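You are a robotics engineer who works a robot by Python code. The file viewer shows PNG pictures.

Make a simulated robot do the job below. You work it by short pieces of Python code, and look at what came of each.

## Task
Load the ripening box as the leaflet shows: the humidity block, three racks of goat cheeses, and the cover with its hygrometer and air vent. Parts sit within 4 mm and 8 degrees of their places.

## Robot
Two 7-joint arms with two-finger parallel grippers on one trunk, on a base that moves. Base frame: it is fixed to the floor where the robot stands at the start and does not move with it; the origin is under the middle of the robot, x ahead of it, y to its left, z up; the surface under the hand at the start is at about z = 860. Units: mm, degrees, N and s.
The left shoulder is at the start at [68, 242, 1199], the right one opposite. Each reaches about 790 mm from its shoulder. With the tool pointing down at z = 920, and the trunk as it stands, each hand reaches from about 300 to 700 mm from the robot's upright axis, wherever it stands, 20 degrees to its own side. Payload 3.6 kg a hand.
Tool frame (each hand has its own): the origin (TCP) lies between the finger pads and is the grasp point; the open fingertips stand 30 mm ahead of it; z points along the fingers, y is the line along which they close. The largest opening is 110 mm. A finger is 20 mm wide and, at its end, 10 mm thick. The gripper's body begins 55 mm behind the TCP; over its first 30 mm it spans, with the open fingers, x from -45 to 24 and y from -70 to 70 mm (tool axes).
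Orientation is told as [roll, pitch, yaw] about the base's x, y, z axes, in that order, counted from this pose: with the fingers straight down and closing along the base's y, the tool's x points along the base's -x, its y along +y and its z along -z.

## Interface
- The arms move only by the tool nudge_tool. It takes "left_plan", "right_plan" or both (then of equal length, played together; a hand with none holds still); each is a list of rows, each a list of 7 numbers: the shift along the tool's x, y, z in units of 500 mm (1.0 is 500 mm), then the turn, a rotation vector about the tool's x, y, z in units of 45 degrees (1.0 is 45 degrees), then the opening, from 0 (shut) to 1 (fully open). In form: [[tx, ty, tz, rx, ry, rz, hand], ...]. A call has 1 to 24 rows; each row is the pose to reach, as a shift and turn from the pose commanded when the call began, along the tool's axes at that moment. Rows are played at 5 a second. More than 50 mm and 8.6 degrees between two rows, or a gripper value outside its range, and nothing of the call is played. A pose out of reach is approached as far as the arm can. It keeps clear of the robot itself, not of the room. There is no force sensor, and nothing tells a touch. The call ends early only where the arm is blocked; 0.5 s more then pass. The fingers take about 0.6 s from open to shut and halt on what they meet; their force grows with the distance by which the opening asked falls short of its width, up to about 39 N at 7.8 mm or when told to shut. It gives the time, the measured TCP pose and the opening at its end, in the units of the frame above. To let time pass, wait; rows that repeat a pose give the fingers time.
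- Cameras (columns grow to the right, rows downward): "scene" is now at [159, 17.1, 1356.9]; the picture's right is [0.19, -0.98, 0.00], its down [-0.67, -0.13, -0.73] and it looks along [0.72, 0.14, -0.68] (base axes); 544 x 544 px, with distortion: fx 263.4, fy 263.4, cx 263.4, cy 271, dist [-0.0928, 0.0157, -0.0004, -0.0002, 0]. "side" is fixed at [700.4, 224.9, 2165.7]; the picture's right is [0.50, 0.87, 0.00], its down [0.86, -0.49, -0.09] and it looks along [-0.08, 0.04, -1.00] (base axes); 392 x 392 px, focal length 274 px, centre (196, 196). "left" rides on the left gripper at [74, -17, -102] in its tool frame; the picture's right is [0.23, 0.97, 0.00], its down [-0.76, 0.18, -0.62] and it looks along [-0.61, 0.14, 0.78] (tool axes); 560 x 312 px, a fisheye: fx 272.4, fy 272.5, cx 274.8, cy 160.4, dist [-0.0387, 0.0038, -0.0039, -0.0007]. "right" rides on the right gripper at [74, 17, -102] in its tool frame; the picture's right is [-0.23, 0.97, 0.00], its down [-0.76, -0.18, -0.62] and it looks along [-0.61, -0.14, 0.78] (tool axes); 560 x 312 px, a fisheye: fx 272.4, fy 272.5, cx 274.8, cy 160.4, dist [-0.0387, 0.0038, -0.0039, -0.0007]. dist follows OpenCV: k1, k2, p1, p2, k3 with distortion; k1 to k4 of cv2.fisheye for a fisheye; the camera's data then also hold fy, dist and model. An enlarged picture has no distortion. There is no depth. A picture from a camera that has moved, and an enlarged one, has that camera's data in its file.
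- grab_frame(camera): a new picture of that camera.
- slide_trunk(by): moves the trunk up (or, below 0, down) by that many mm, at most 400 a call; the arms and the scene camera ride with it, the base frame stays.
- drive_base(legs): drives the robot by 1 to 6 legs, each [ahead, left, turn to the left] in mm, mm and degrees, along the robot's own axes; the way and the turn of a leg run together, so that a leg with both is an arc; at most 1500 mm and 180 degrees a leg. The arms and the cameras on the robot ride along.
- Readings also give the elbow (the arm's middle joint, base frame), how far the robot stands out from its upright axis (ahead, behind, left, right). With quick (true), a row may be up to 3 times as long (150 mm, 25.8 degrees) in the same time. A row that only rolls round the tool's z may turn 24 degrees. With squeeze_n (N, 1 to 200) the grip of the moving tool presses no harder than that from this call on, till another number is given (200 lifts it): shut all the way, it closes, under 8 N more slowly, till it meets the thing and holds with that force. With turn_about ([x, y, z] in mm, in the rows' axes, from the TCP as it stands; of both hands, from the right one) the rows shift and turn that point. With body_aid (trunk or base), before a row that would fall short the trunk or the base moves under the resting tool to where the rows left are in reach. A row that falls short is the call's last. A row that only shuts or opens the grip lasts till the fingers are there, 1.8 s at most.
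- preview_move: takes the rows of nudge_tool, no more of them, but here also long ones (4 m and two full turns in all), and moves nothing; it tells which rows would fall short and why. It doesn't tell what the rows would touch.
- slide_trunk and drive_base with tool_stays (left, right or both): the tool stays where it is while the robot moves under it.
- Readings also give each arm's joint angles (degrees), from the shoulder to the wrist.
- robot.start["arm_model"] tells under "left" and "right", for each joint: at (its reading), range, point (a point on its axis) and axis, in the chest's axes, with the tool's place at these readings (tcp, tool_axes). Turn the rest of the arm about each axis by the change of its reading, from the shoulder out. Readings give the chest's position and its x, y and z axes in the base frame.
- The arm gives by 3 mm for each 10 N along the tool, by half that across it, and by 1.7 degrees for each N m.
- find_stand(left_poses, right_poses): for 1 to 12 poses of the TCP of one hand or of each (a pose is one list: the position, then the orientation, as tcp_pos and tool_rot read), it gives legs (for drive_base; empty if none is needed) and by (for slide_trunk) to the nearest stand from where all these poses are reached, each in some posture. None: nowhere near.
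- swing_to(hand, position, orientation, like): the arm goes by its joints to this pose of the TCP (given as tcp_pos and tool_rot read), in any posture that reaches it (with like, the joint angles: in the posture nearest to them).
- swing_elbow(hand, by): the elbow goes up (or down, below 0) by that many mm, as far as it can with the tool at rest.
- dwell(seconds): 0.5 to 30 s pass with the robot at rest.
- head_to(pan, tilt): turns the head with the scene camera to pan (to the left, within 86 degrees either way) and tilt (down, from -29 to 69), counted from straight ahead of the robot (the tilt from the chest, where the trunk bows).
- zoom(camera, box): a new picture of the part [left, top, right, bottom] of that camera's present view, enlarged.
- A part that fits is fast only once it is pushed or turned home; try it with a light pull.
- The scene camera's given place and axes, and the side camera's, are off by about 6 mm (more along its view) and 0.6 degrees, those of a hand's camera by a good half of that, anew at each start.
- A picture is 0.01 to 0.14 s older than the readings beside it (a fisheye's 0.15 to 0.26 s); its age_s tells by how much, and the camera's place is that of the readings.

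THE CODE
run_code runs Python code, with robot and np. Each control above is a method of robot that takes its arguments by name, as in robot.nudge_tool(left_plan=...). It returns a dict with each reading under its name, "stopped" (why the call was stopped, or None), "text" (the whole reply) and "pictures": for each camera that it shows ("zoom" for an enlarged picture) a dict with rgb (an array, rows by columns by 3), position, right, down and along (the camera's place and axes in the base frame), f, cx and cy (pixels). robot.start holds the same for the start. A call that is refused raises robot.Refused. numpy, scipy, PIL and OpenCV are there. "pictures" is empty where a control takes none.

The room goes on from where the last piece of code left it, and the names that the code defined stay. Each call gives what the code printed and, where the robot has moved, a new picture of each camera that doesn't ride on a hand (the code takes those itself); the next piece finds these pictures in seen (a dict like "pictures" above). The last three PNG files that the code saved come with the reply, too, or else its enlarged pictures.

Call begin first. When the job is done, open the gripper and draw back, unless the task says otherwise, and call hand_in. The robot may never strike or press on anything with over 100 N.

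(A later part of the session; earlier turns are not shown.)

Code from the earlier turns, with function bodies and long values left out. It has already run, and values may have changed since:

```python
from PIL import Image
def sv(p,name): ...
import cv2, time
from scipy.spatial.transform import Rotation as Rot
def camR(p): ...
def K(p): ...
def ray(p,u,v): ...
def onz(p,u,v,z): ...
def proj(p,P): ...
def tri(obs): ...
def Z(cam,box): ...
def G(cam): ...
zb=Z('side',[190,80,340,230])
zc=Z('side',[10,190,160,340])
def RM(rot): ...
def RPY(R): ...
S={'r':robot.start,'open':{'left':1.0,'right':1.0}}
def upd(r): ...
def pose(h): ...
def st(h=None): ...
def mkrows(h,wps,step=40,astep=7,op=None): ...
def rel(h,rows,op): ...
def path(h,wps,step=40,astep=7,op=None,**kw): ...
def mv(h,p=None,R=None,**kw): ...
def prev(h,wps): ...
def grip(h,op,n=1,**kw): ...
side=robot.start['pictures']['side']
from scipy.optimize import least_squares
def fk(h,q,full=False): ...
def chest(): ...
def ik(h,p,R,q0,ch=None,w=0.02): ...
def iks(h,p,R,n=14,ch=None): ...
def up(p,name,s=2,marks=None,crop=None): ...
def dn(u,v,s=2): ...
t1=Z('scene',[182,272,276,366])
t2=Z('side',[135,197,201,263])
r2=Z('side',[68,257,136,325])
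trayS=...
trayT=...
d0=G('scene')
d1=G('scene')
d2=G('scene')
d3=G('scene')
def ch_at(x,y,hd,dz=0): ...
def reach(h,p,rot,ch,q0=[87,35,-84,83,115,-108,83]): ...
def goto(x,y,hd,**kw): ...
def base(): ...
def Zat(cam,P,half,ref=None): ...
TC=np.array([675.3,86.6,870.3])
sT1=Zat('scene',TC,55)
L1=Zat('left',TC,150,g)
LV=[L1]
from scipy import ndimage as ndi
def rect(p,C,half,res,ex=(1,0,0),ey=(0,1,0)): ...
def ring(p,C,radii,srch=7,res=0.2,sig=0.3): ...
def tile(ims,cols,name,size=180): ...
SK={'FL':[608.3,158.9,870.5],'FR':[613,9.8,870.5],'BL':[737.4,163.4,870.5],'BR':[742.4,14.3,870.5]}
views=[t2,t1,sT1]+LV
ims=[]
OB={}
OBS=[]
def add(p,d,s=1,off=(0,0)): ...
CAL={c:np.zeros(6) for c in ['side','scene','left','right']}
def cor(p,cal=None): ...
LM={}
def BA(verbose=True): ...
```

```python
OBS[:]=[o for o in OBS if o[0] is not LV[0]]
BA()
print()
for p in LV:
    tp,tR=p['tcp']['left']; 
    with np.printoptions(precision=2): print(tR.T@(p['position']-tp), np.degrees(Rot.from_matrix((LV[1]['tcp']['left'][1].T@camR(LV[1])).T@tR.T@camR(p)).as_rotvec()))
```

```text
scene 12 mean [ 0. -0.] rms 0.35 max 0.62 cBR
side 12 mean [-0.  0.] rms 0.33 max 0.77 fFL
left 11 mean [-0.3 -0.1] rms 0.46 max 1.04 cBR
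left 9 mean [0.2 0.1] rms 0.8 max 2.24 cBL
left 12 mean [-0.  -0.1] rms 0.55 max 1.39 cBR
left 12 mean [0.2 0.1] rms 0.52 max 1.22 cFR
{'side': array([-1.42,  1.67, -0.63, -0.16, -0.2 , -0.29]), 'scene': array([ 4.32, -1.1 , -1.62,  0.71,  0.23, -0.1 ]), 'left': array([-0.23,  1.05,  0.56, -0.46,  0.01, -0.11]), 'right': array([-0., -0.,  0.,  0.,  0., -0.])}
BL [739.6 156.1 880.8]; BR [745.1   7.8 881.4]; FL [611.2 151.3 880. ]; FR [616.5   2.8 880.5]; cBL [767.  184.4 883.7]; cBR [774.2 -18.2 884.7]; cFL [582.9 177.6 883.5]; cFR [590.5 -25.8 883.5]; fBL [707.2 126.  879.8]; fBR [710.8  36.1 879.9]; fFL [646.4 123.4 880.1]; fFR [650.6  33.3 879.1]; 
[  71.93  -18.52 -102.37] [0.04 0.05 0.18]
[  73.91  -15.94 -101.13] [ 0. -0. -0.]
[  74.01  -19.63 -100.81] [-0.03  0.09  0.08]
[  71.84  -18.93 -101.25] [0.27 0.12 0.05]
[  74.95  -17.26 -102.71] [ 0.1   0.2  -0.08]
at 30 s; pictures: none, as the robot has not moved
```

```python
def settle(t=0.6): return upd(robot.dwell(seconds=t))
def path(h,wps,step=40,astep=7,op=None,rest=0.6,**kw):
    if op is not None: S['open'][h]=op
    rows=mkrows(h,wps,step,astep)
    while rows:
        ch,rows=rows[:24],rows[24:]
        r=upd(robot.nudge_tool(**{h+'_plan':rel(h,ch,S['open'][h])},**kw))
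        if r['stopped']: print('STOPPED',r['stopped']); return r
        if rows: settle(0.5)
    if rest: settle(rest)
    return r
def fine(h,p,R,tol=0.4,atol=0.2,n=3,**kw):
    R=RM(R) if np.shape(R)==(3,) else R
    for i in range(n):
        a,B=pose(h)
        if np.linalg.norm(a-p)<tol and np.degrees(Rot.from_matrix(B.T@R).magnitude())<atol: break
        r=mv(h,p,R,**kw)
        if r['stopped']: return r
def ring(p,C,radii,srch=4,res=0.2,sig=0.3,signs=(1,-1)):
    half=srch+max(radii)+2
    im,P=rect(p,C,half,res); f=np.log(im.astype(float).mean(2)+20)
    gx=ndi.gaussian_filter(f,sig/res,order=(0,1));gy=ndi.gaussian_filter(f,sig/res,order=(1,0))
    n=im.shape[0]//2;m=int(srch/res);sc=np.zeros((2*m+1,2*m+1))
    for a in np.linspace(0,2*np.pi,96,endpoint=False):
        g=gx*np.cos(a)+gy*np.sin(a); g=np.sign(g)*np.sqrt(np.abs(g))
        for r,s in zip(radii,signs):
            du=int(round(r*np.cos(a)/res));dv=int(round(r*np.sin(a)/res))
            w=g[n+dv-m:n+dv+m+1,n+du-m:n+du+m+1]; sc+=s*w if s else np.abs(w)
    sc=ndi.gaussian_filter(sc,1);i,j=np.unravel_index(sc.argmax(),sc.shape)
    X=P[n-m+i,n-m+j]; vis=im.copy()
    for r in radii:
        for a in np.linspace(0,2*np.pi,24,endpoint=False): cv2.circle(vis,(int(round(n-m+j+r*np.cos(a)/res)),int(round(n-m+i+r*np.sin(a)/res))),1 if res<0.25 else 0,(0,255,0),-1)
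    return X,proj(p,X)[0],vis
views=[t2,t1,sT1]+LV[1:]
ims=[]
for k in SK:
    for i,p in enumerate(views):
        X,uv,vis=ring(cor(p),LM[k],(6.4,9.0)); ims.append(vis); print(k,i,(X-LM[k])[:2],end=' | ')
    print()
tile(ims,7,'a.png',170)
settle(); st()
```

```text
FL 0 [ 0.  -0.2] | FL 1 [0.  0.2] | FL 2 [-1.  -0.4] | FL 3 [0.2 0. ] | FL 4 [0.6 1. ] | FL 5 [0.6 0.4] | FL 6 [-0.4 -0.4] | 
FR 0 [0.4 0. ] | FR 1 [0.2 0.4] | FR 2 [-1.  0.] | FR 3 [ 0.8 -1. ] | FR 4 [0.6 0.4] | FR 5 [ 0.8 -0.4] | FR 6 [-0.4 -2.2] | 
BL 0 [ 0.6 -0.2] | BL 1 [0.  0.2] | BL 2 [-1.2 -0.4] | BL 3 [ 0.8 -0.2] | BL 4 [2.2 1.2] | BL 5 [2.2 0.8] | BL 6 [ 0.4 -0.2] | 
BR 0 [ 0.4 -0.2] | BR 1 [-0.4  0.2] | BR 2 [-1.8 -0.2] | BR 3 [ 1.2 -1.2] | BR 4 [1.2 0. ] | BR 5 [ 2. -1.] | BR 6 [ 0.6 -1.4] | 
left [559.2, 329.8, 1130.1] [0.0, -0.2, 0.1] w 110.3 j [110.7, 62.6, -84.5, 99.3, 148.0, -133.4, 90.7] el [332.5, 492.6, 1237.3]
right [345.4, -264.0, 1168.1] [0.0, 0.2, -3.2] w 110.1 j [132.0, 65.6, -87.9, 137.5, -100.1, 126.5, -149.1] el [241.0, -524.5, 1286.5]
 base [72.9, 3.2, -3.1] chest [119.3, -3.2, 1200.3] trunk [-314.0, 449.0] t 31.0 stopped None
at 31 s; pictures: scene, side, a.png
```

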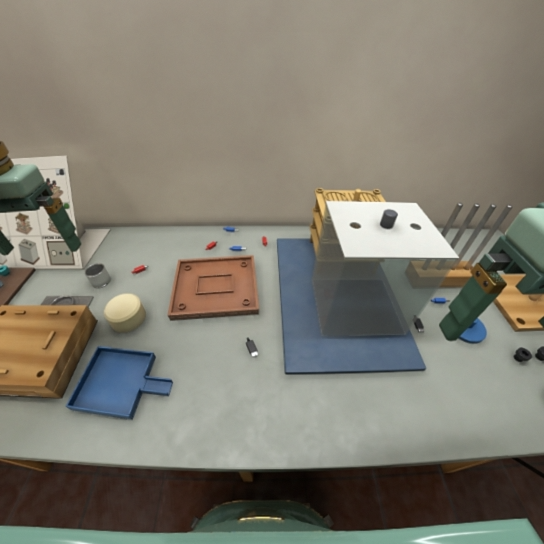

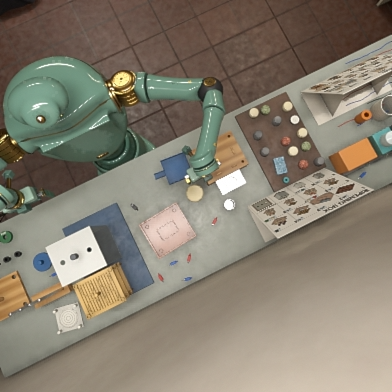

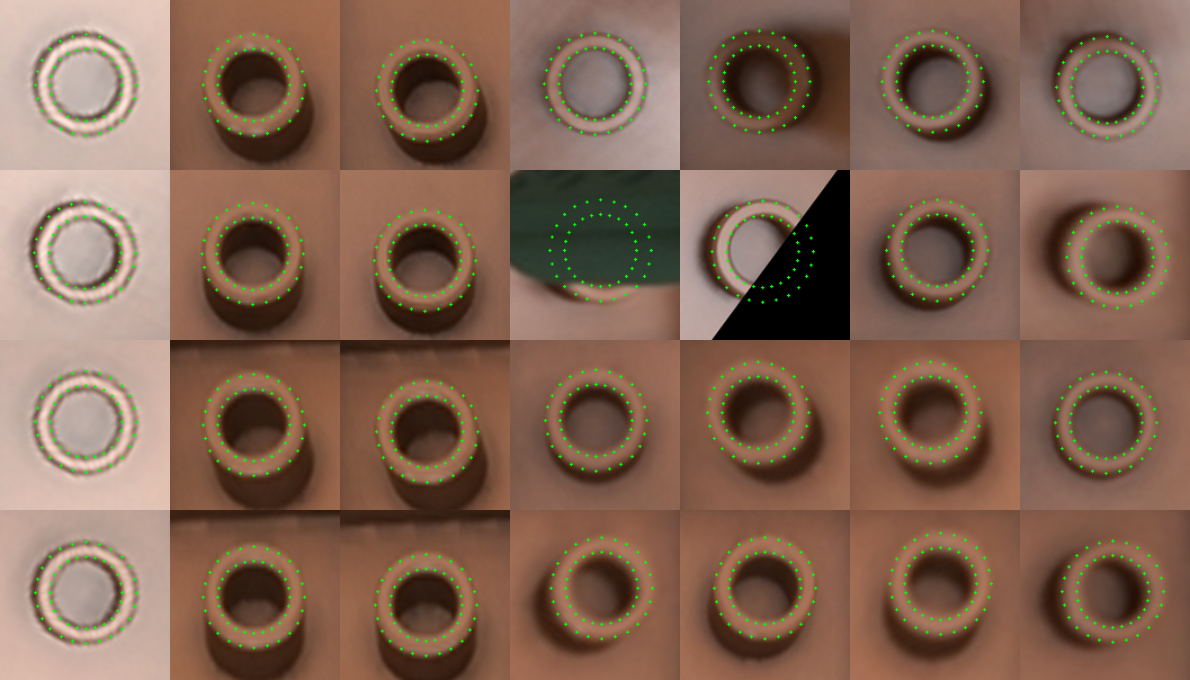

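```python
sT1['cam']='scene'
for i,p in enumerate(views):
    for k in SK:
        if (i,k) in [(3,'FR'),(4,'FR')]: continue
        X,uv,vis=ring(cor(p),LM[k],(6.4,9.0))
        OBS[:]=[o for o in OBS if not(o[0] is p and o[1]==k)]; OBS.append((p,k,uv))
BA(); print()
for p,c in [(d0,'scene'),(d1,'scene'),(d2,'scene'),(d3,'scene'),(side,'side'),(r2,'side'),(zb,'side'),(zc,'side')]: p['cam']=c
def T2(*obs): return tri([(cor(p),*dn(u,v,s)) for p,u,v,s in obs])
print('leaf TR',T2((d1,844,156,2),(side,832,714,3)))
print('leaf TL',T2((d1,641,80,2),(side,1122,570,3)))
print('leaf BR',T2((d1,718,349,2),(side,744,622,3)))
print('leaf2 top',T2((d1,415,95,2),(side,1030,283,3)))
print('leaf2 bot',T2((d1,362,279,2),(side,903,275,3)))
print('box',T2((d1,585,461,2),(side,575,445,3)),T2((d1,695,404,2),(side,622,553,3)))
print('cover',T2((d3,701,464,2),(zc,208,95,1)),T2((d3,908,475,2),(zc,93,150,1)),T2((d3,672,374,2),(zc,254,197,1)),T2((d3,838,382,2),(zc,137,253,1)))
print('knob',T2((d3,786,393,2),(zc,165,175,1)))
print('post',T2((d3,733,360,2),(r2,483,664,3)))
```

```text
scene 12 mean [0.  0.2] rms 0.49 max 1.08 fBL
side 12 mean [-0.  0.] rms 0.34 max 0.79 fFL
left 11 mean [-0.2 -0.1] rms 0.47 max 1.11 cBR
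left 9 mean [0.3 0.1] rms 0.85 max 2.22 cBL
left 12 mean [-0.1 -0. ] rms 0.54 max 1.46 fBL
left 12 mean [0.2 0.1] rms 0.58 max 1.57 cFR
scene 4 mean [-0.1 -0.4] rms 0.35 max 0.69 BR
{'side': array([-1.02,  1.03, -4.91, -0.17, -0.18, -0.24]), 'scene': array([ 3.67, -4.62, -5.21,  0.47,  0.34, -0.03]), 'left': array([-0.04,  1.04,  0.48, -0.38, -0.01, -0.04]), 'right': array([ 0., -0.,  0., -0., -0.,  0.])}
BL [740.4 156.4 880.9]; BR [745.7   7.3 881.1]; FL [611.2 151.8 880.3]; FR [616.3   2.6 880.9]; cBL [767.5 184.7 883.1]; cBR [774.6 -18.7 883.7]; cFL [582.8 178.2 883.4]; cFR [590.2 -26.  882.8]; fBL [707.5 126.2 879.2]; fBR [711.   36.  879.1]; fFL [646.4 123.7 879.6]; fFR [650.5  33.3 878.3]; 
leaf TR (array([ 909.3,  454.5, 1125.9]), [2.2, 2.2])
leaf TL (array([ 934.8,  869.6, 1125.5]), [2.2, 2.2])
leaf BR (array([768.5, 462.1, 875.7]), [1.5, 1.5])
leaf2 top (array([ 555. ,  965.8, 1131.2]), [3.1, 3.1])
leaf2 bot (array([408. , 973.2, 876.3]), [1.1, 1.1])
box (array([406.5, 359.1, 930.2]), [4.3, 4.3]) (array([582.1, 347.9, 930.4]), [5.7, 5.7])
cover (array([ 519.3, -154. , 1097.9]), [0.7, 0.7]) (array([ 507.5, -338.5, 1098.2]), [0.3, 0.3]) (array([ 685. , -164.2, 1097.1]), [0.4, 0.4]) (array([ 672.2, -348.2, 1099.7]), [1.0, 1.0])
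knob (array([ 595.2, -249.7, 1125.8]), [0.5, 0.5])
post (array([ 764.1, -261.9, 1078.2]), [0.4, 0.4])
at 31 s; pictures: none, as the robot has not moved
```

```python
zbo=Z('side',[232,85,328,190]); zbo['cam']='side'
mv('left',[470,60,1180],[0,0,0])
goto(95,430,-3); settle(); st()
upd(robot.head_to(pan=38,tilt=35)); settle()
sB=Zat('scene',[570,790,880],105); up(sB,'a.png'); up(zbo,'b.png',3)
```

```text
left [491.5, 490.9, 1178.9] [0.1, 0.0, 0.3] w 110.3 j [123.5, 27.6, -87.1, 107.6, 157.0, -119.7, 126.1] el [441.2, 773.6, 1321.8]
right [370.0, 164.5, 1168.3] [0.0, 0.0, -3.0] w 110.1 j [132.9, 65.6, -88.5, 137.4, -99.7, 126.3, -149.1] el [262.1, -93.2, 1287.2]
 base [92.2, 429.4, -3.1] chest [143.2, 425.8, 1198.3] trunk [-312.0, 451.0] t 37.5 stopped None
at 40 s; pictures: scene, side, a.png, b.png
```

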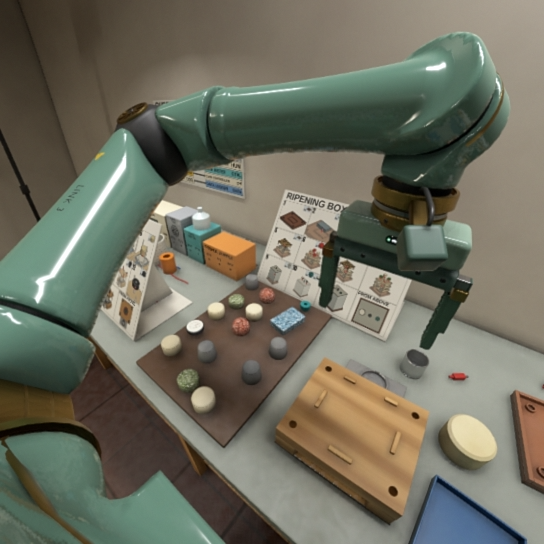

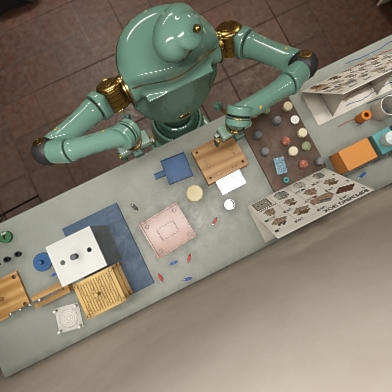

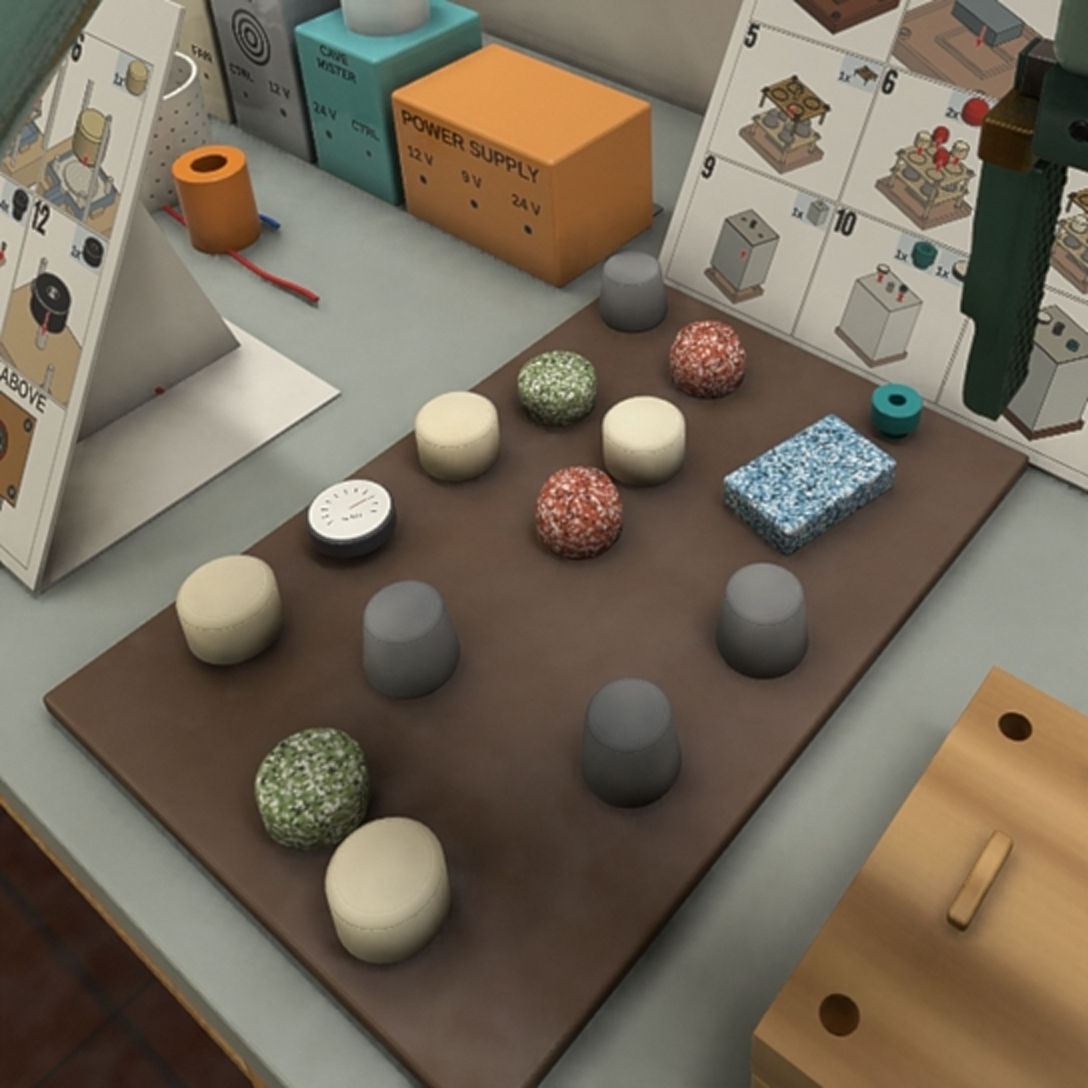

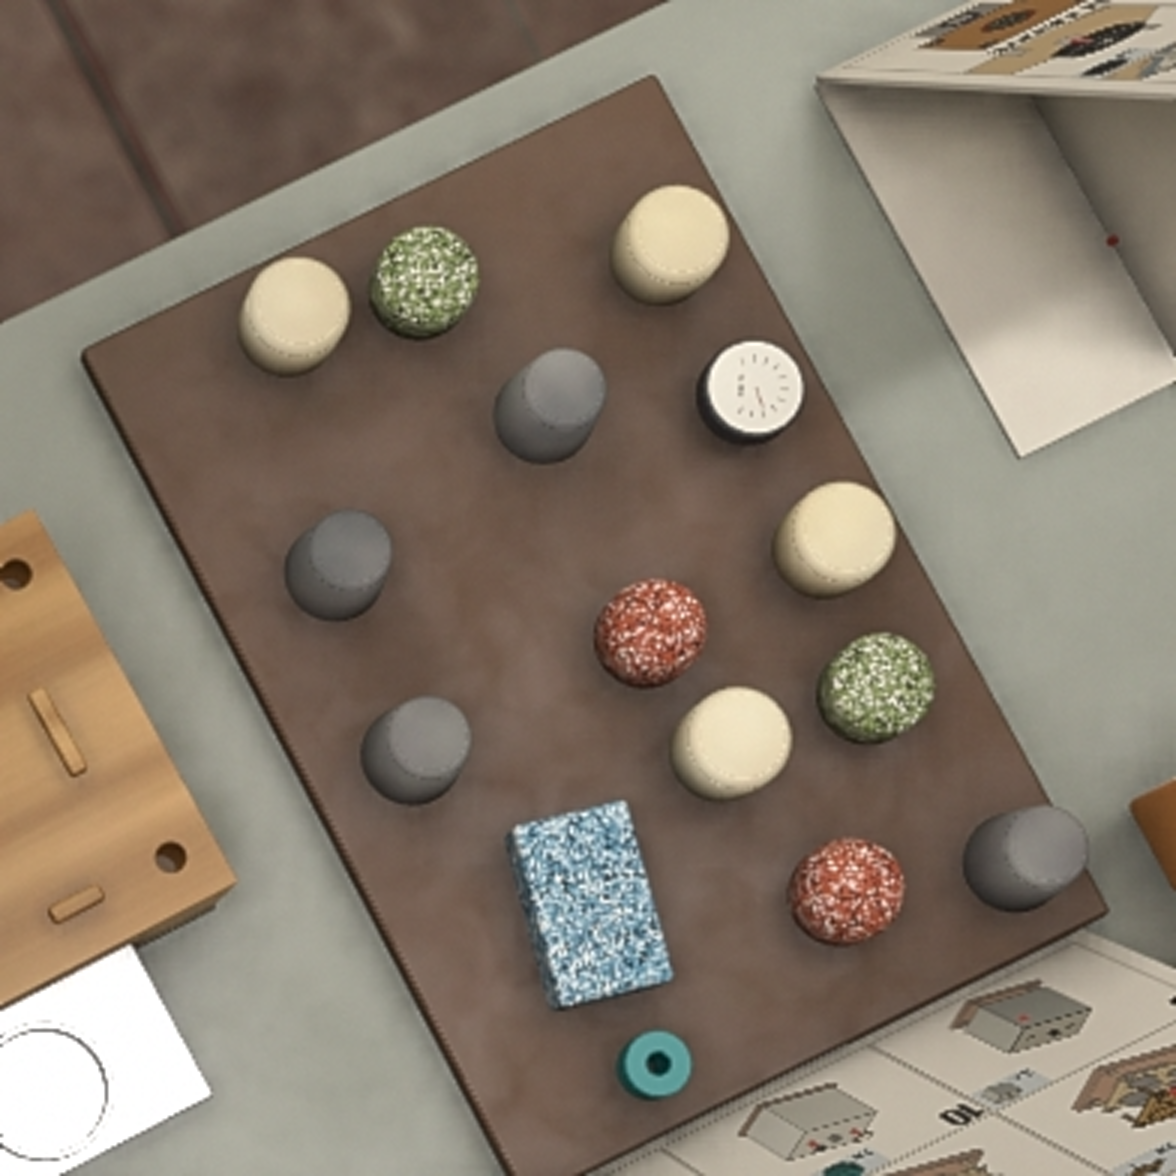

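```python
print(prev('left',[([520,700,1100],[0,0,0]),([640,730,1020],[0,0,0])]))
path('left',[([520,700,1100],[0,0,0]),([660,730,1020],[0,0,0])]); st('left')
B1=Zat('left',[660,740,880],150); 
mv('left',[520,790,1030],[0,0,0]); st('left')
B2=Zat('left',[510,790,880],150)
Image.fromarray(np.hstack([cv2.resize(B1['rgb'],None,fx=1.5,fy=1.5,interpolation=cv2.INTER_CUBIC),cv2.resize(B2['rgb'],None,fx=1.5,fy=1.5,interpolation=cv2.INTER_CUBIC)])).save('a.png')
upd(robot.head_to(pan=18,tilt=22)); settle()
g=G('scene')
z=Zat('scene',[845,640,1000],85,g); up(z,'b.png')
```

```text
every row is in reach
left [661.0, 731.2, 1020.4] [0.1, 0.0, 0.3] w 110.3 j [93.9, 49.5, -80.9, 82.5, 126.2, -117.9, 75.5] el [411.0, 874.9, 1183.9]
 base [92.2, 429.4, -3.1] chest [142.9, 426.9, 1198.8] trunk [-312.0, 451.0] t 42.9 stopped None
left [519.6, 790.3, 1029.0] [-0.1, 0.2, -0.3] w 110.3 j [93.8, 77.3, -80.7, 116.2, 130.8, -117.0, 80.7] el [286.4, 956.6, 1196.0]
 base [92.2, 429.4, -3.1] chest [142.9, 426.9, 1198.8] trunk [-312.0, 451.0] t 44.8 stopped None
at 47 s; pictures: scene, side, a.png, b.png
```

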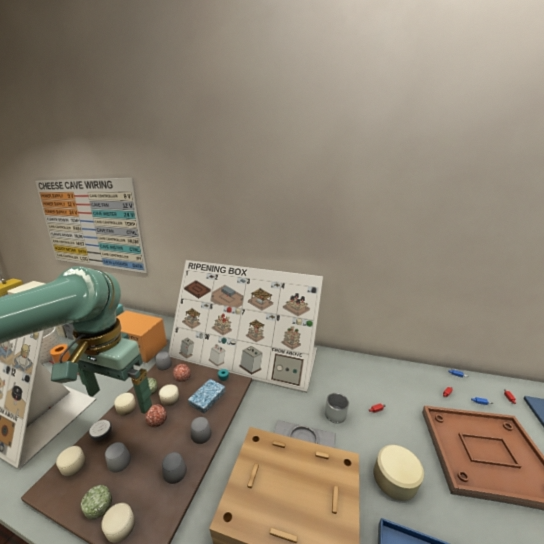

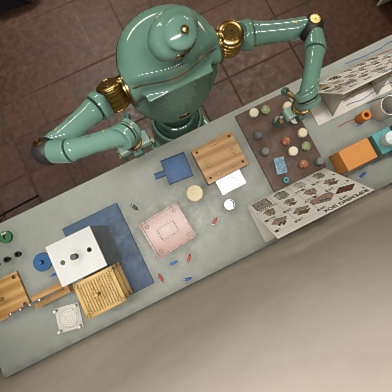

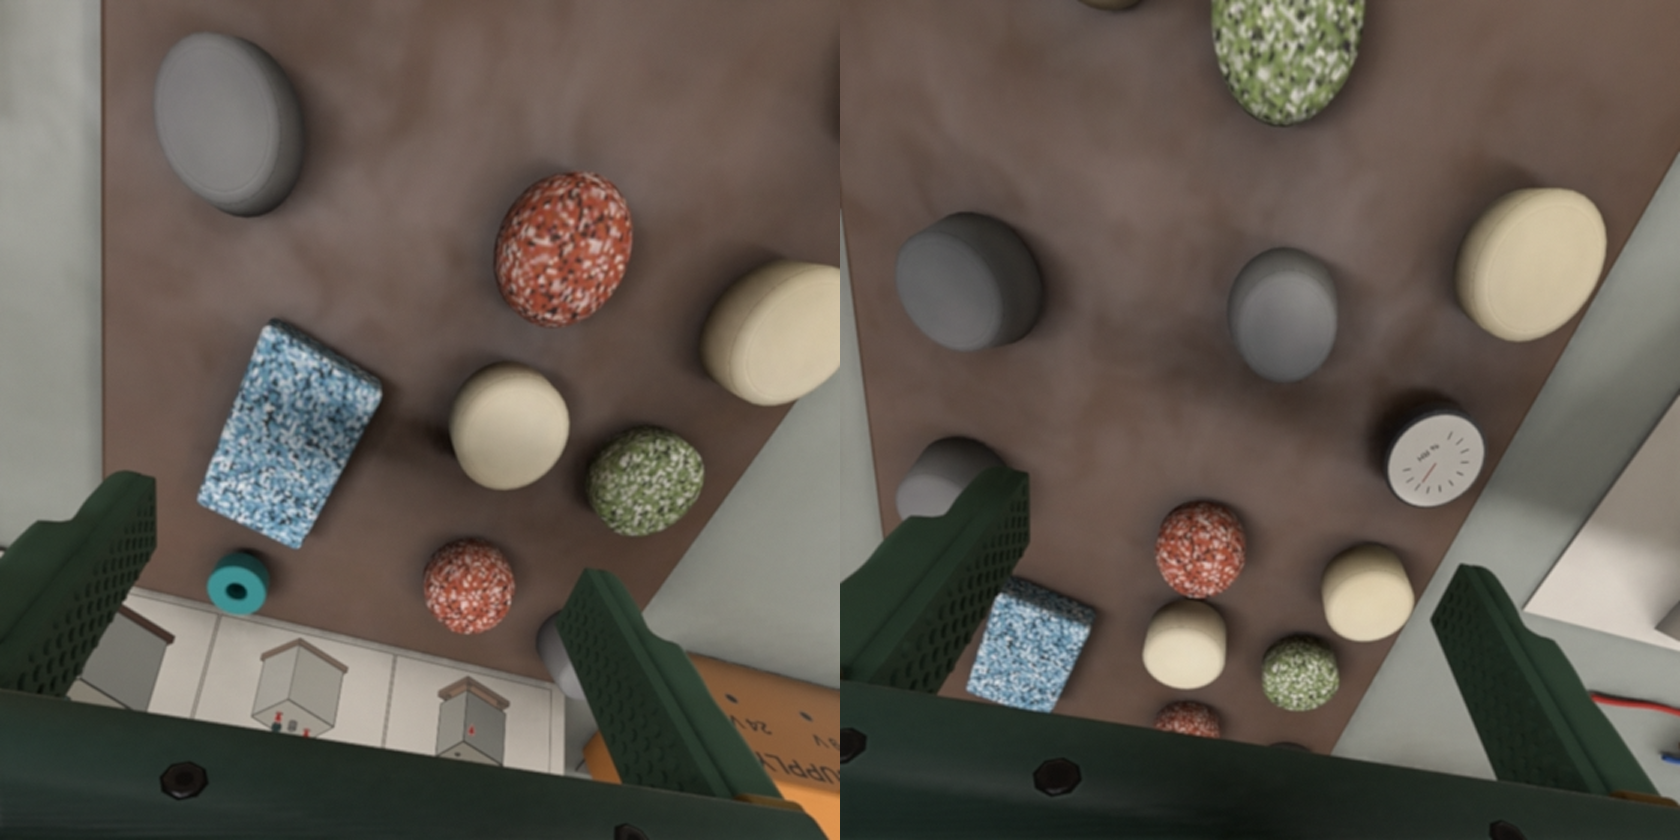

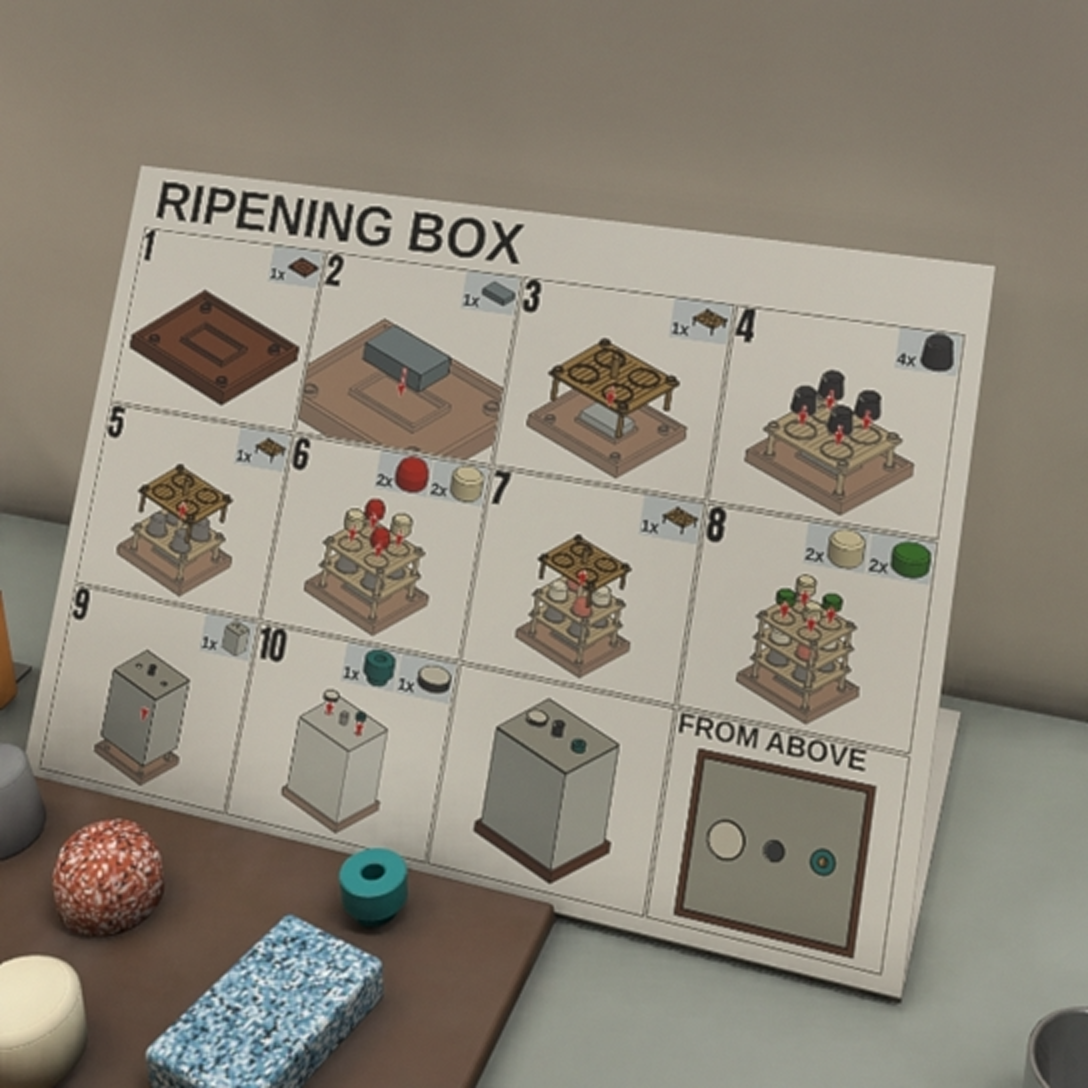

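```python
sL=z
add(sB,dict(bFL=(45,700),bBR=(1028,455),vent=(898,400),hyg=(350,509)),2)
add(zbo,dict(bFL=(655,73),vent=(659,1062),hyg=(754,386)),3)
add(B1,dict(vent=(236,591)),1.5); add(B2,dict(hyg=(1437,460)),1.5,(840,0))
add(sL,dict(vent=(373,872),bBR=(555,906)),2)
OBS[:]=[o for o in OBS if o[1]!='bBR']
BA(); print()
def fgmask(p,thr=0.075):
    f=np.log(cv2.GaussianBlur(p['rgb'],(0,0),0.7).astype(float)+8)
    a=f[...,0]-f[...,1];b=f[...,1]-f[...,2]
    q=cor(p); pts=proj(q,[[x,y,866] for x,y in [(540,730),(550,820),(440,690),(450,810),(700,840),(620,740),(720,740),(450,740),(630,660)]]).astype(int)
    H,W=a.shape; pts=[(u,v) for u,v in pts if 0<=u<W and 0<=v<H]
    a0=np.median([a[v,u] for u,v in pts]);b0=np.median([b[v,u] for u,v in pts]); l0=np.median([f[v,u,1] for u,v in pts])
    m=(np.hypot(a-a0,b-b0)>thr)|(f[...,1]>l0+0.45)
    return m
Image.fromarray(np.vstack([np.hstack([cv2.resize(fgmask(p).astype(np.uint8)*255,(560,560)) for p in ps]) for ps in [(sB,zbo),(B1,B2)]])).save('a.png')
```

```text
scene 12 mean [0.  0.2] rms 0.47 max 1.14 fBL
side 12 mean [-0.1  0. ] rms 0.36 max 0.96 fFL
left 11 mean [-0.2 -0.1] rms 0.48 max 1.14 cBR
left 9 mean [0.3 0.3] rms 0.85 max 2.08 cBL
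left 12 mean [-0.2 -0.1] rms 0.56 max 1.44 fBL
left 12 mean [0.3 0.2] rms 0.64 max 1.75 cFR
scene 4 mean [-0.1 -0.2] rms 0.22 max 0.44 BR
scene 3 mean [-0.2  0.1] rms 0.34 max 0.54 bFL
side 3 mean [ 0.2 -0.1] rms 0.42 max 0.64 hyg
left 1 mean [ 0.4 -0.8] rms 0.67 max 0.84 vent
left 1 mean [-1.2  0.3] rms 0.88 max 1.22 hyg
scene 1 mean [ 0.2 -0.9] rms 0.66 max 0.91 vent
{'side': array([ -4.78,   1.33, -11.75,  -0.15,   0.06,   0.04]), 'scene': array([ 1.43, -3.7 , -7.08,  0.47,  0.57,  0.2 ]), 'left': array([ 0.43,  1.29,  0.72, -0.22, -0.15,  0.17]), 'right': array([-0., -0.,  0.,  0., -0., -0.])}
BL [741.1 156.5 879.8]; BR [745.7   6.7 879.9]; FL [611.3 152.4 879.5]; FR [615.8   2.8 879.8]; bFL [375.9 917.6 873.4]; cBL [768.4 184.8 881.8]; cBR [774.6 -19.6 882.2]; cFL [582.9 179.1 882.5]; cFR [589.5 -25.8 881.7]; fBL [707.8 126.3 878. ]; fBR [710.9  35.7 877.9]; fFL [646.4 124.1 878.6]; fFR [650.2  33.4 877.2]; hyg [521.  870.8 896.6]; vent [750.5 682.4 896. ];
at 47 s; pictures: a.png
```

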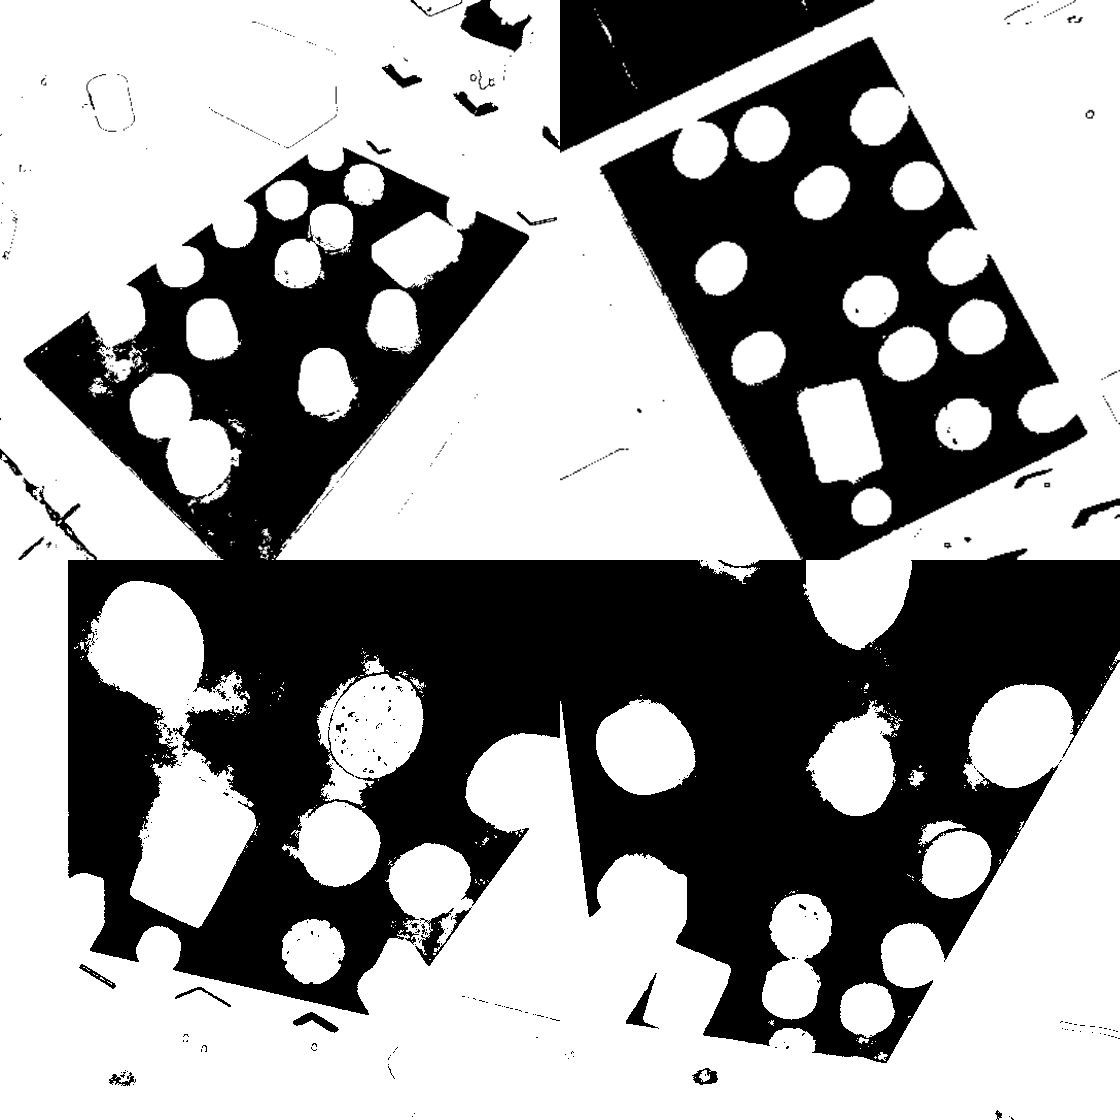

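```python
from scipy.spatial import ConvexHull
TH=np.linspace(0,2*np.pi,48,endpoint=False)
def sor(c,prof,ax=None):
    P=np.concatenate([np.stack([r*np.cos(TH),r*np.sin(TH),np.full_like(TH,z)],1) for z,r in prof])
    if ax is not None: P=P@ax.T
    return P+np.array(c,float)
def pj(q,P):
    Q=(np.atleast_2d(P)-q['position'])@camR(q); return Q[:,:2]/Q[:,2:]*q['f']+[q['cx'],q['cy']]
ND=np.stack([np.cos(np.linspace(0,2*np.pi,36,endpoint=False)),np.sin(np.linspace(0,2*np.pi,36,endpoint=False))],1)
def gradim(p):
    if 'gr' not in p:
        f=np.log(p['rgb'].astype(float)+12); p['gr']=(ndi.gaussian_filter(f,(.9,.9,0),order=(0,1,0)),ndi.gaussian_filter(f,(.9,.9,0),order=(1,0,0)))
    return p['gr']
def edgepts(p,P,w,thr=0.05):
    q=cor(p); uv=pj(q,P); sc=q['f']/((P.mean(0)-q['position'])@q['along']); gx,gy=gradim(p); H,W=gx.shape[:2]; out=[]
    for k,n in enumerate(ND):
        s=uv@n; b=uv[s>s.max()-0.15].mean(0); t=np.array([-n[1],n[0]])
        ds=np.arange(w*sc,-w*sc,-0.25); pts=b+ds[:,None]*n
        if pts.min()<2 or pts.max()>W-3: continue
        g=np.mean([np.sqrt(sum(ndi.map_coordinates(gx[...,c]*n[0]+gy[...,c]*n[1],(pts+o*t)[:,::-1].T,order=1)**2 for c in range(3))) for o in (-1.5,0,1.5)],0)
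        T=max(thr,0.35*g.max()); idx=[i for i in range(1,len(g)-1) if g[i]>T and g[i]>=g[i-1] and g[i]>=g[i+1]]
        if idx: out.append((k,pts[idx[0]]))
    return out,sc
def fit_sor(model,x0,views,ws=(5,3,2,1.5),prior=None):
    x=np.array(x0,float)
    for w in ws:
        E=[]
        for p,sel in views:
            for j in sel:
                e,sc=edgepts(p,model(x)[j],w)
                if e: E.append((cor(p),j,np.array([k for k,_ in e]),np.array([u for _,u in e]),sc))
        def f(x):
            M=model(x); r=[((pj(q,M[j])@ND[k].T).max(0)-(u*ND[k]).sum(1))/sc for q,j,k,u,sc in E]
            if prior: r.append(prior(x))
            return np.concatenate(r)
        s=least_squares(f,x,loss='cauchy',f_scale=0.6); x=s.x
    return x,float(np.median(np.abs(s.fun)))
def draw(p,Ps,s=2,col=(0,255,0)):
    im=cv2.resize(p['rgb'],None,fx=s,fy=s,interpolation=cv2.INTER_CUBIC); q=cor(p)
    for P in Ps:
        if ((P-q['position'])@q['along']).min()<20: continue
        uv=(pj(q,P)+.5)*s-.5; h=uv[ConvexHull(uv).vertices]
        cv2.polylines(im,[np.round(h*8).astype(np.int32)],True,col,1,cv2.LINE_AA,3)
    return im
px={'ash1':(550,405),'ash2':(338,565),'ash3':(416,749),'ash4':(1026,858),'cream1':(295,315),'cream2':(670,243),'cream3':(834,538),'cream4':(731,742),'red1':(651,632),'red2':(847,891),'green1':(424,281),'green2':(877,687)}
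ZB=872.
CH={k:onz(cor(zbo),*dn(*v,3),ZB+16)[:2] for k,v in px.items()}
PF={'ash':[(0,18),(4,19.5),(20,17),(36,14.5),(40,12)],'cream':[(0,18),(4,20),(16,20),(28,19.5),(32,16)],'red':[(0,17),(4,19.5),(16,19.5),(27,16),(33,10)],'green':[(0,18),(4,20),(12,20),(21,19.5),(25,15)]}
vis={id(sB):list(px),id(zbo):list(px),id(B1):['ash3','red1','cream4','green2','red2','cream3'],id(B2):['ash1','ash2','cream2','cream3','red1','cream4','green2','green1']}
RES={}
for t in PF:
    names=[k for k in CH if k.startswith(t)]; pf0=np.array(PF[t],float); n=len(names)
    def model(x): return [sor([x[2*i],x[2*i+1],ZB],x[2*n:].reshape(-1,2)) for i in range(n)]
    x0=np.r_[np.concatenate([CH[k] for k in names]),pf0.ravel()]
    vs=[(p,[i for i,k in enumerate(names) if k in vis[id(p)]]) for p in (sB,zbo,B1,B2)]
    x,e=fit_sor(model,x0,vs,prior=lambda x:0.15*(x[2*n:]-pf0.ravel()))
    for i,k in enumerate(names): CH[k]=x[2*i:2*i+2]
    PF[t]=x[2*n:].reshape(-1,2); print(t,round(e,2),PF[t].tolist().__repr__()[:0],PF[t].ravel(),{k:CH[k] for k in names})
def typ(k): return k[:-1]
Ms=[sor([*CH[k],ZB],PF[typ(k)]) for k in CH]
Image.fromarray(np.vstack([np.hstack([cv2.resize(draw(p,Ms),(720,720),interpolation=cv2.INTER_AREA) for p in ps]) for ps in [(sB,zbo),(B1,B2)]])).save('a.png')
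```

```text
ash 0.3  [ 0.2 18.1  3.1 21.6 20.  17.  36.8 17.4 40.7 12.7] {'ash1': array([484.6, 795.1]), 'ash2': array([499.3, 681.4]), 'ash3': array([585.2, 666.9]), 'ash4': array([753.2, 867. ])}
cream 0.38  [-0.  18.   2.1 21.3 16.  20.  30.6 21.6 32.  16. ] {'cream1': array([395.4, 716.4]), 'cream2': array([449.7, 874.9]), 'cream3': array([595.4, 867.4]), 'cream4': array([650.1, 782.6])}
red 0.44  [ 0.4 16.8  5.1 22.3 17.5 21.1 31.9 16.9 33.  10. ] {'red1': array([590.9, 780.2]), 'red2': array([727.9, 793.9])}
green 0.44  [-3.1 17.1  2.4 21.5 12.  20.  22.9 21.7 25.  15. ] {'green1': array([410.4, 776.8]), 'green2': array([660.2, 851.1])}
at 47 s; pictures: a.png
```

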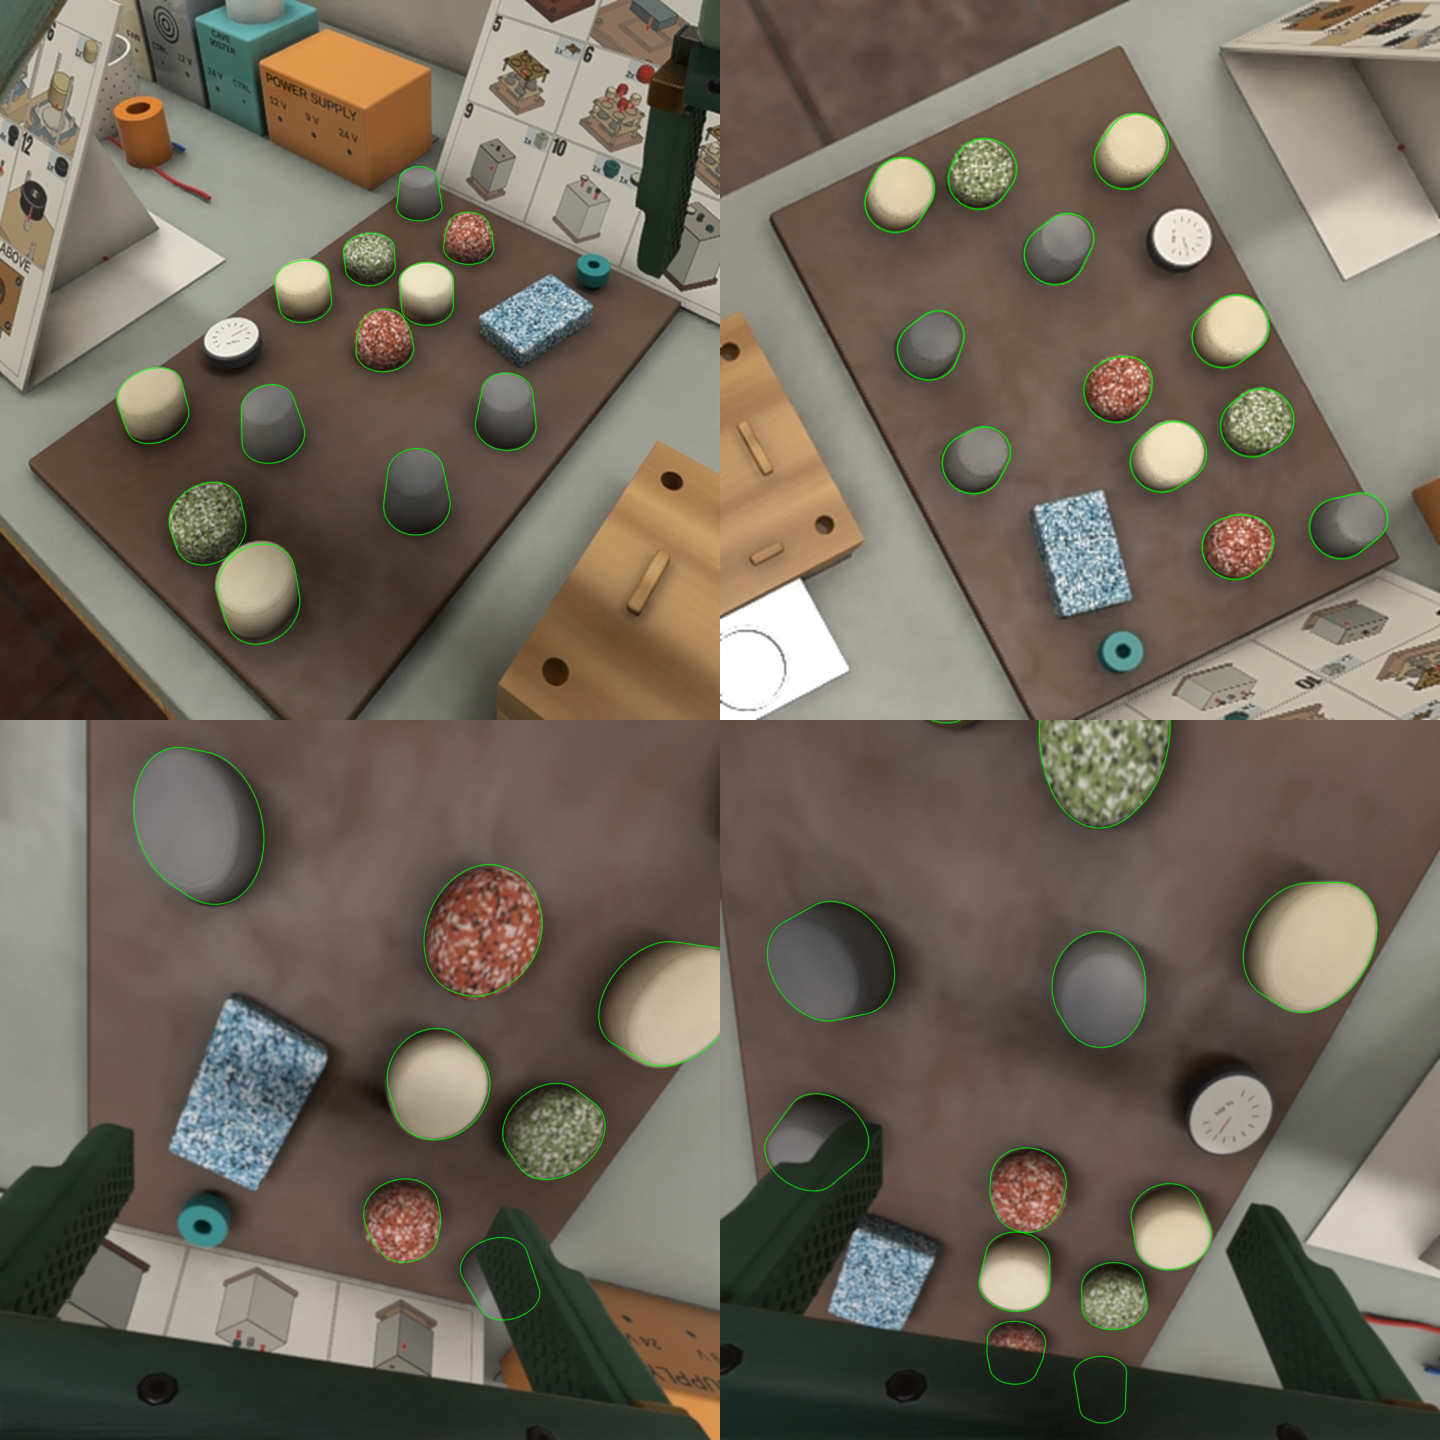

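```python
def Rz(a): return Rot.from_euler('z',a,degrees=True).as_matrix()
def boxpts(x,y,z,yaw,L,W,H,r=2.):
    P=[]
    for sx in(-1,1):
        for sy in(-1,1):
            for sz,zz_ in((-1,r),(1,H-r)):
                c=np.array([sx*(L/2-r),sy*(W/2-r),zz_])
                for d in [(1,0,0),(0,1,0),(0,0,1),(.707,.707,0),(.707,0,.707),(0,.707,.707),(.577,.577,.577)]: P.append(c+r*np.array(d)*[sx,sy,sz])
    return np.array(P)@Rz(yaw).T+[x,y,z]
c0=onz(cor(zbo),*dn(590,902,3),ZB+10)
xb,e=fit_sor(lambda x:[boxpts(*x)],[c0[0],c0[1],ZB,-15,76,48,20],[(p,[0]) for p in (sB,zbo,B1,sL)]); print('block',xb,e)
def vm(x): return [sor([x[0],x[1],0],[(ZB,x[2]),(x[3],x[2]),(x[3],x[4]),(x[5],x[4])])]
xv,e=fit_sor(vm,[750.5,682.4,7,882,14,896],[(p,[0]) for p in (sB,zbo,B1,sL)],ws=(3,2,1.5)); print('vent',xv,e)
xh,e=fit_sor(vm,[521,871,7,884,20,896],[(p,[0]) for p in (sB,zbo,B2)],ws=(3,2,1.5)); print('hyg',xh,e)
zv=Zat('scene',[750,682,885],30); 
Ms=[boxpts(*xb),vm(xv)[0],vm(xh)[0]]
Image.fromarray(np.vstack([np.hstack([cv2.resize(draw(p,Ms),(640,640),interpolation=cv2.INTER_AREA) for p in ps]) for ps in [(sB,zbo),(B1,zv)]])).save('a.png')
```

```text
block [678.4 696.1 870.2 -16.6  78.5  48.4  24. ] 0.3920565358449331
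vent [751.  683.1  10.9 878.1  13.1 895.5] 0.42950131296269856
hyg [521.6 871.2 -15.2 878.8  20.  896.9] 0.21050120989598217
at 47 s; pictures: a.png
```

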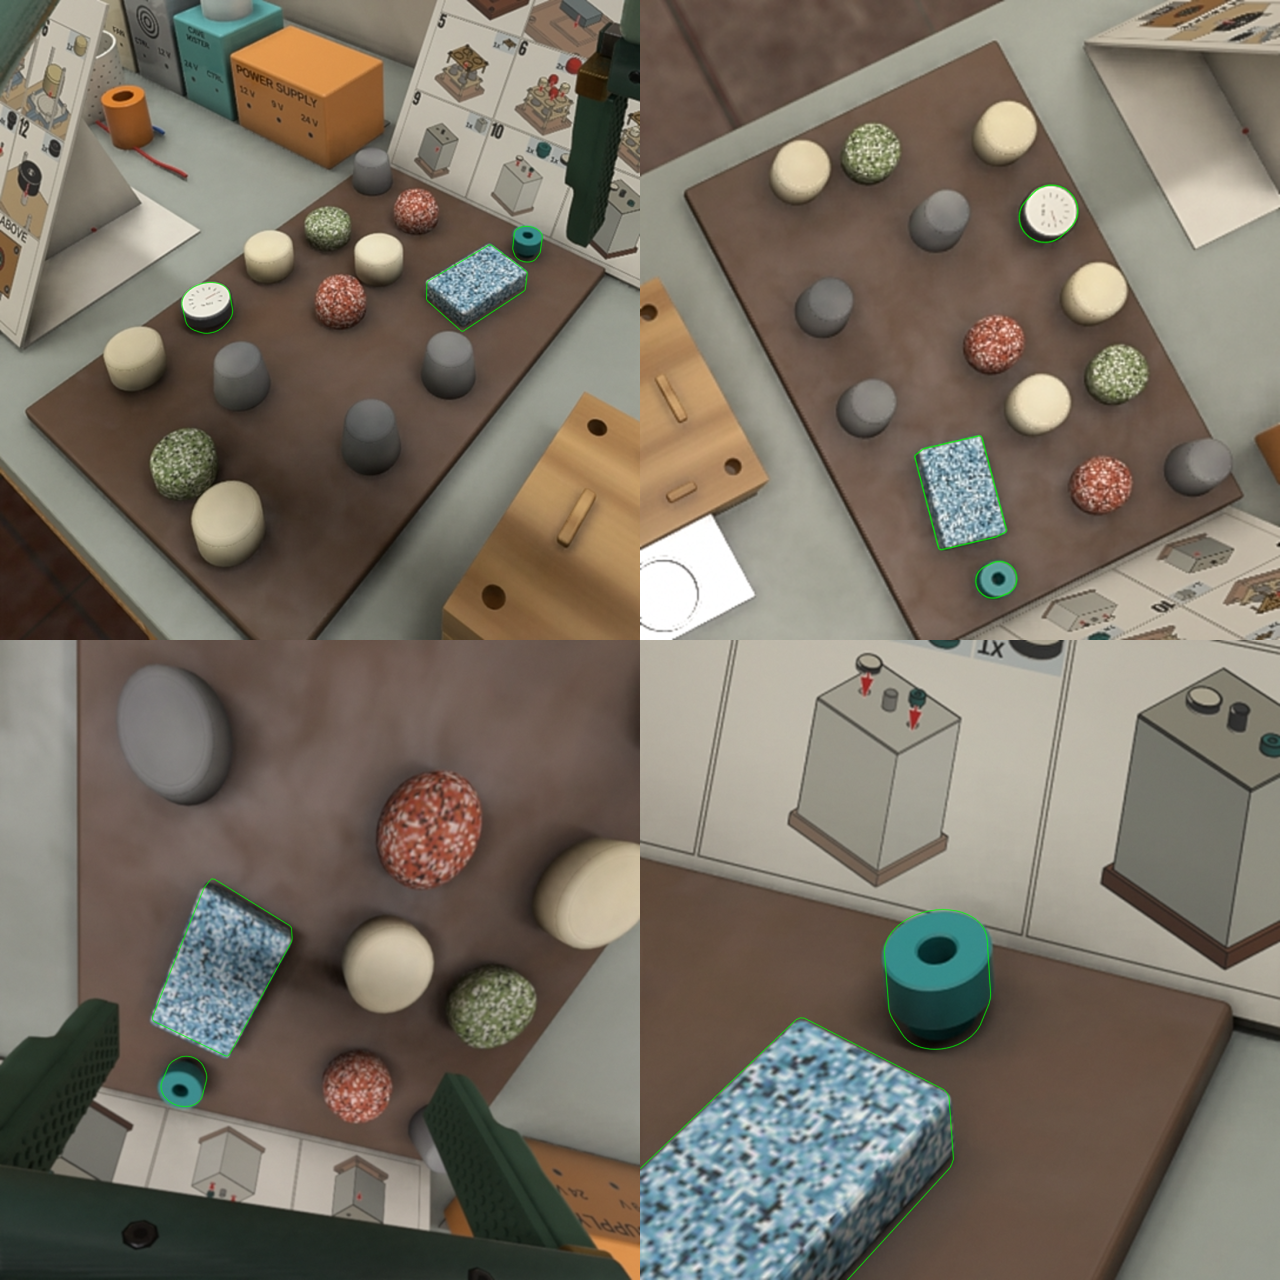

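```python
def fingers(h,w=None,p=None,R=None):
    if p is None: p,R=pose(h)
    w=S['r'][h+'_width'] if w is None else w
    return [np.array([[x,s*(w/2+y),z] for x in(-10,10) for y in(0,10) for z in(-30,30)])@R.T+p for s in(-1,1)]
upd(robot.head_to(pan=25,tilt=40))
path('left',[([600,720,1020],[0,0,-16.6]),([678.4,696.1,950],[0,0,-16.6])],op=0.62); fine('left',np.array([678.4,696.1,950]),[0,0,-16.6]); st('left')
g=Zat('left',[678,696,890],110)
xb2,e=fit_sor(lambda x:[boxpts(x[0],x[1],xb[2],x[2],*xb[4:])],[xb[0],xb[1],xb[3]],[(g,[0])],ws=(3,2)); print(xb2,e)
Image.fromarray(draw(g,[boxpts(*xb)]+fingers('left'))).save('a.png')
```

```text
left [680.2, 695.3, 950.7] [0.0, 0.1, -16.7] w 68.0 j [84.4, 42.2, -77.9, 76.4, 115.6, -110.4, 55.2] el [427.9, 841.7, 1143.4]
 base [92.2, 429.4, -3.1] chest [142.8, 426.9, 1198.8] trunk [-312.0, 451.0] t 54.0 stopped None
[682.1 702.8  -8.3] 0.11473025853399578
at 54 s; pictures: scene, side, a.png
```

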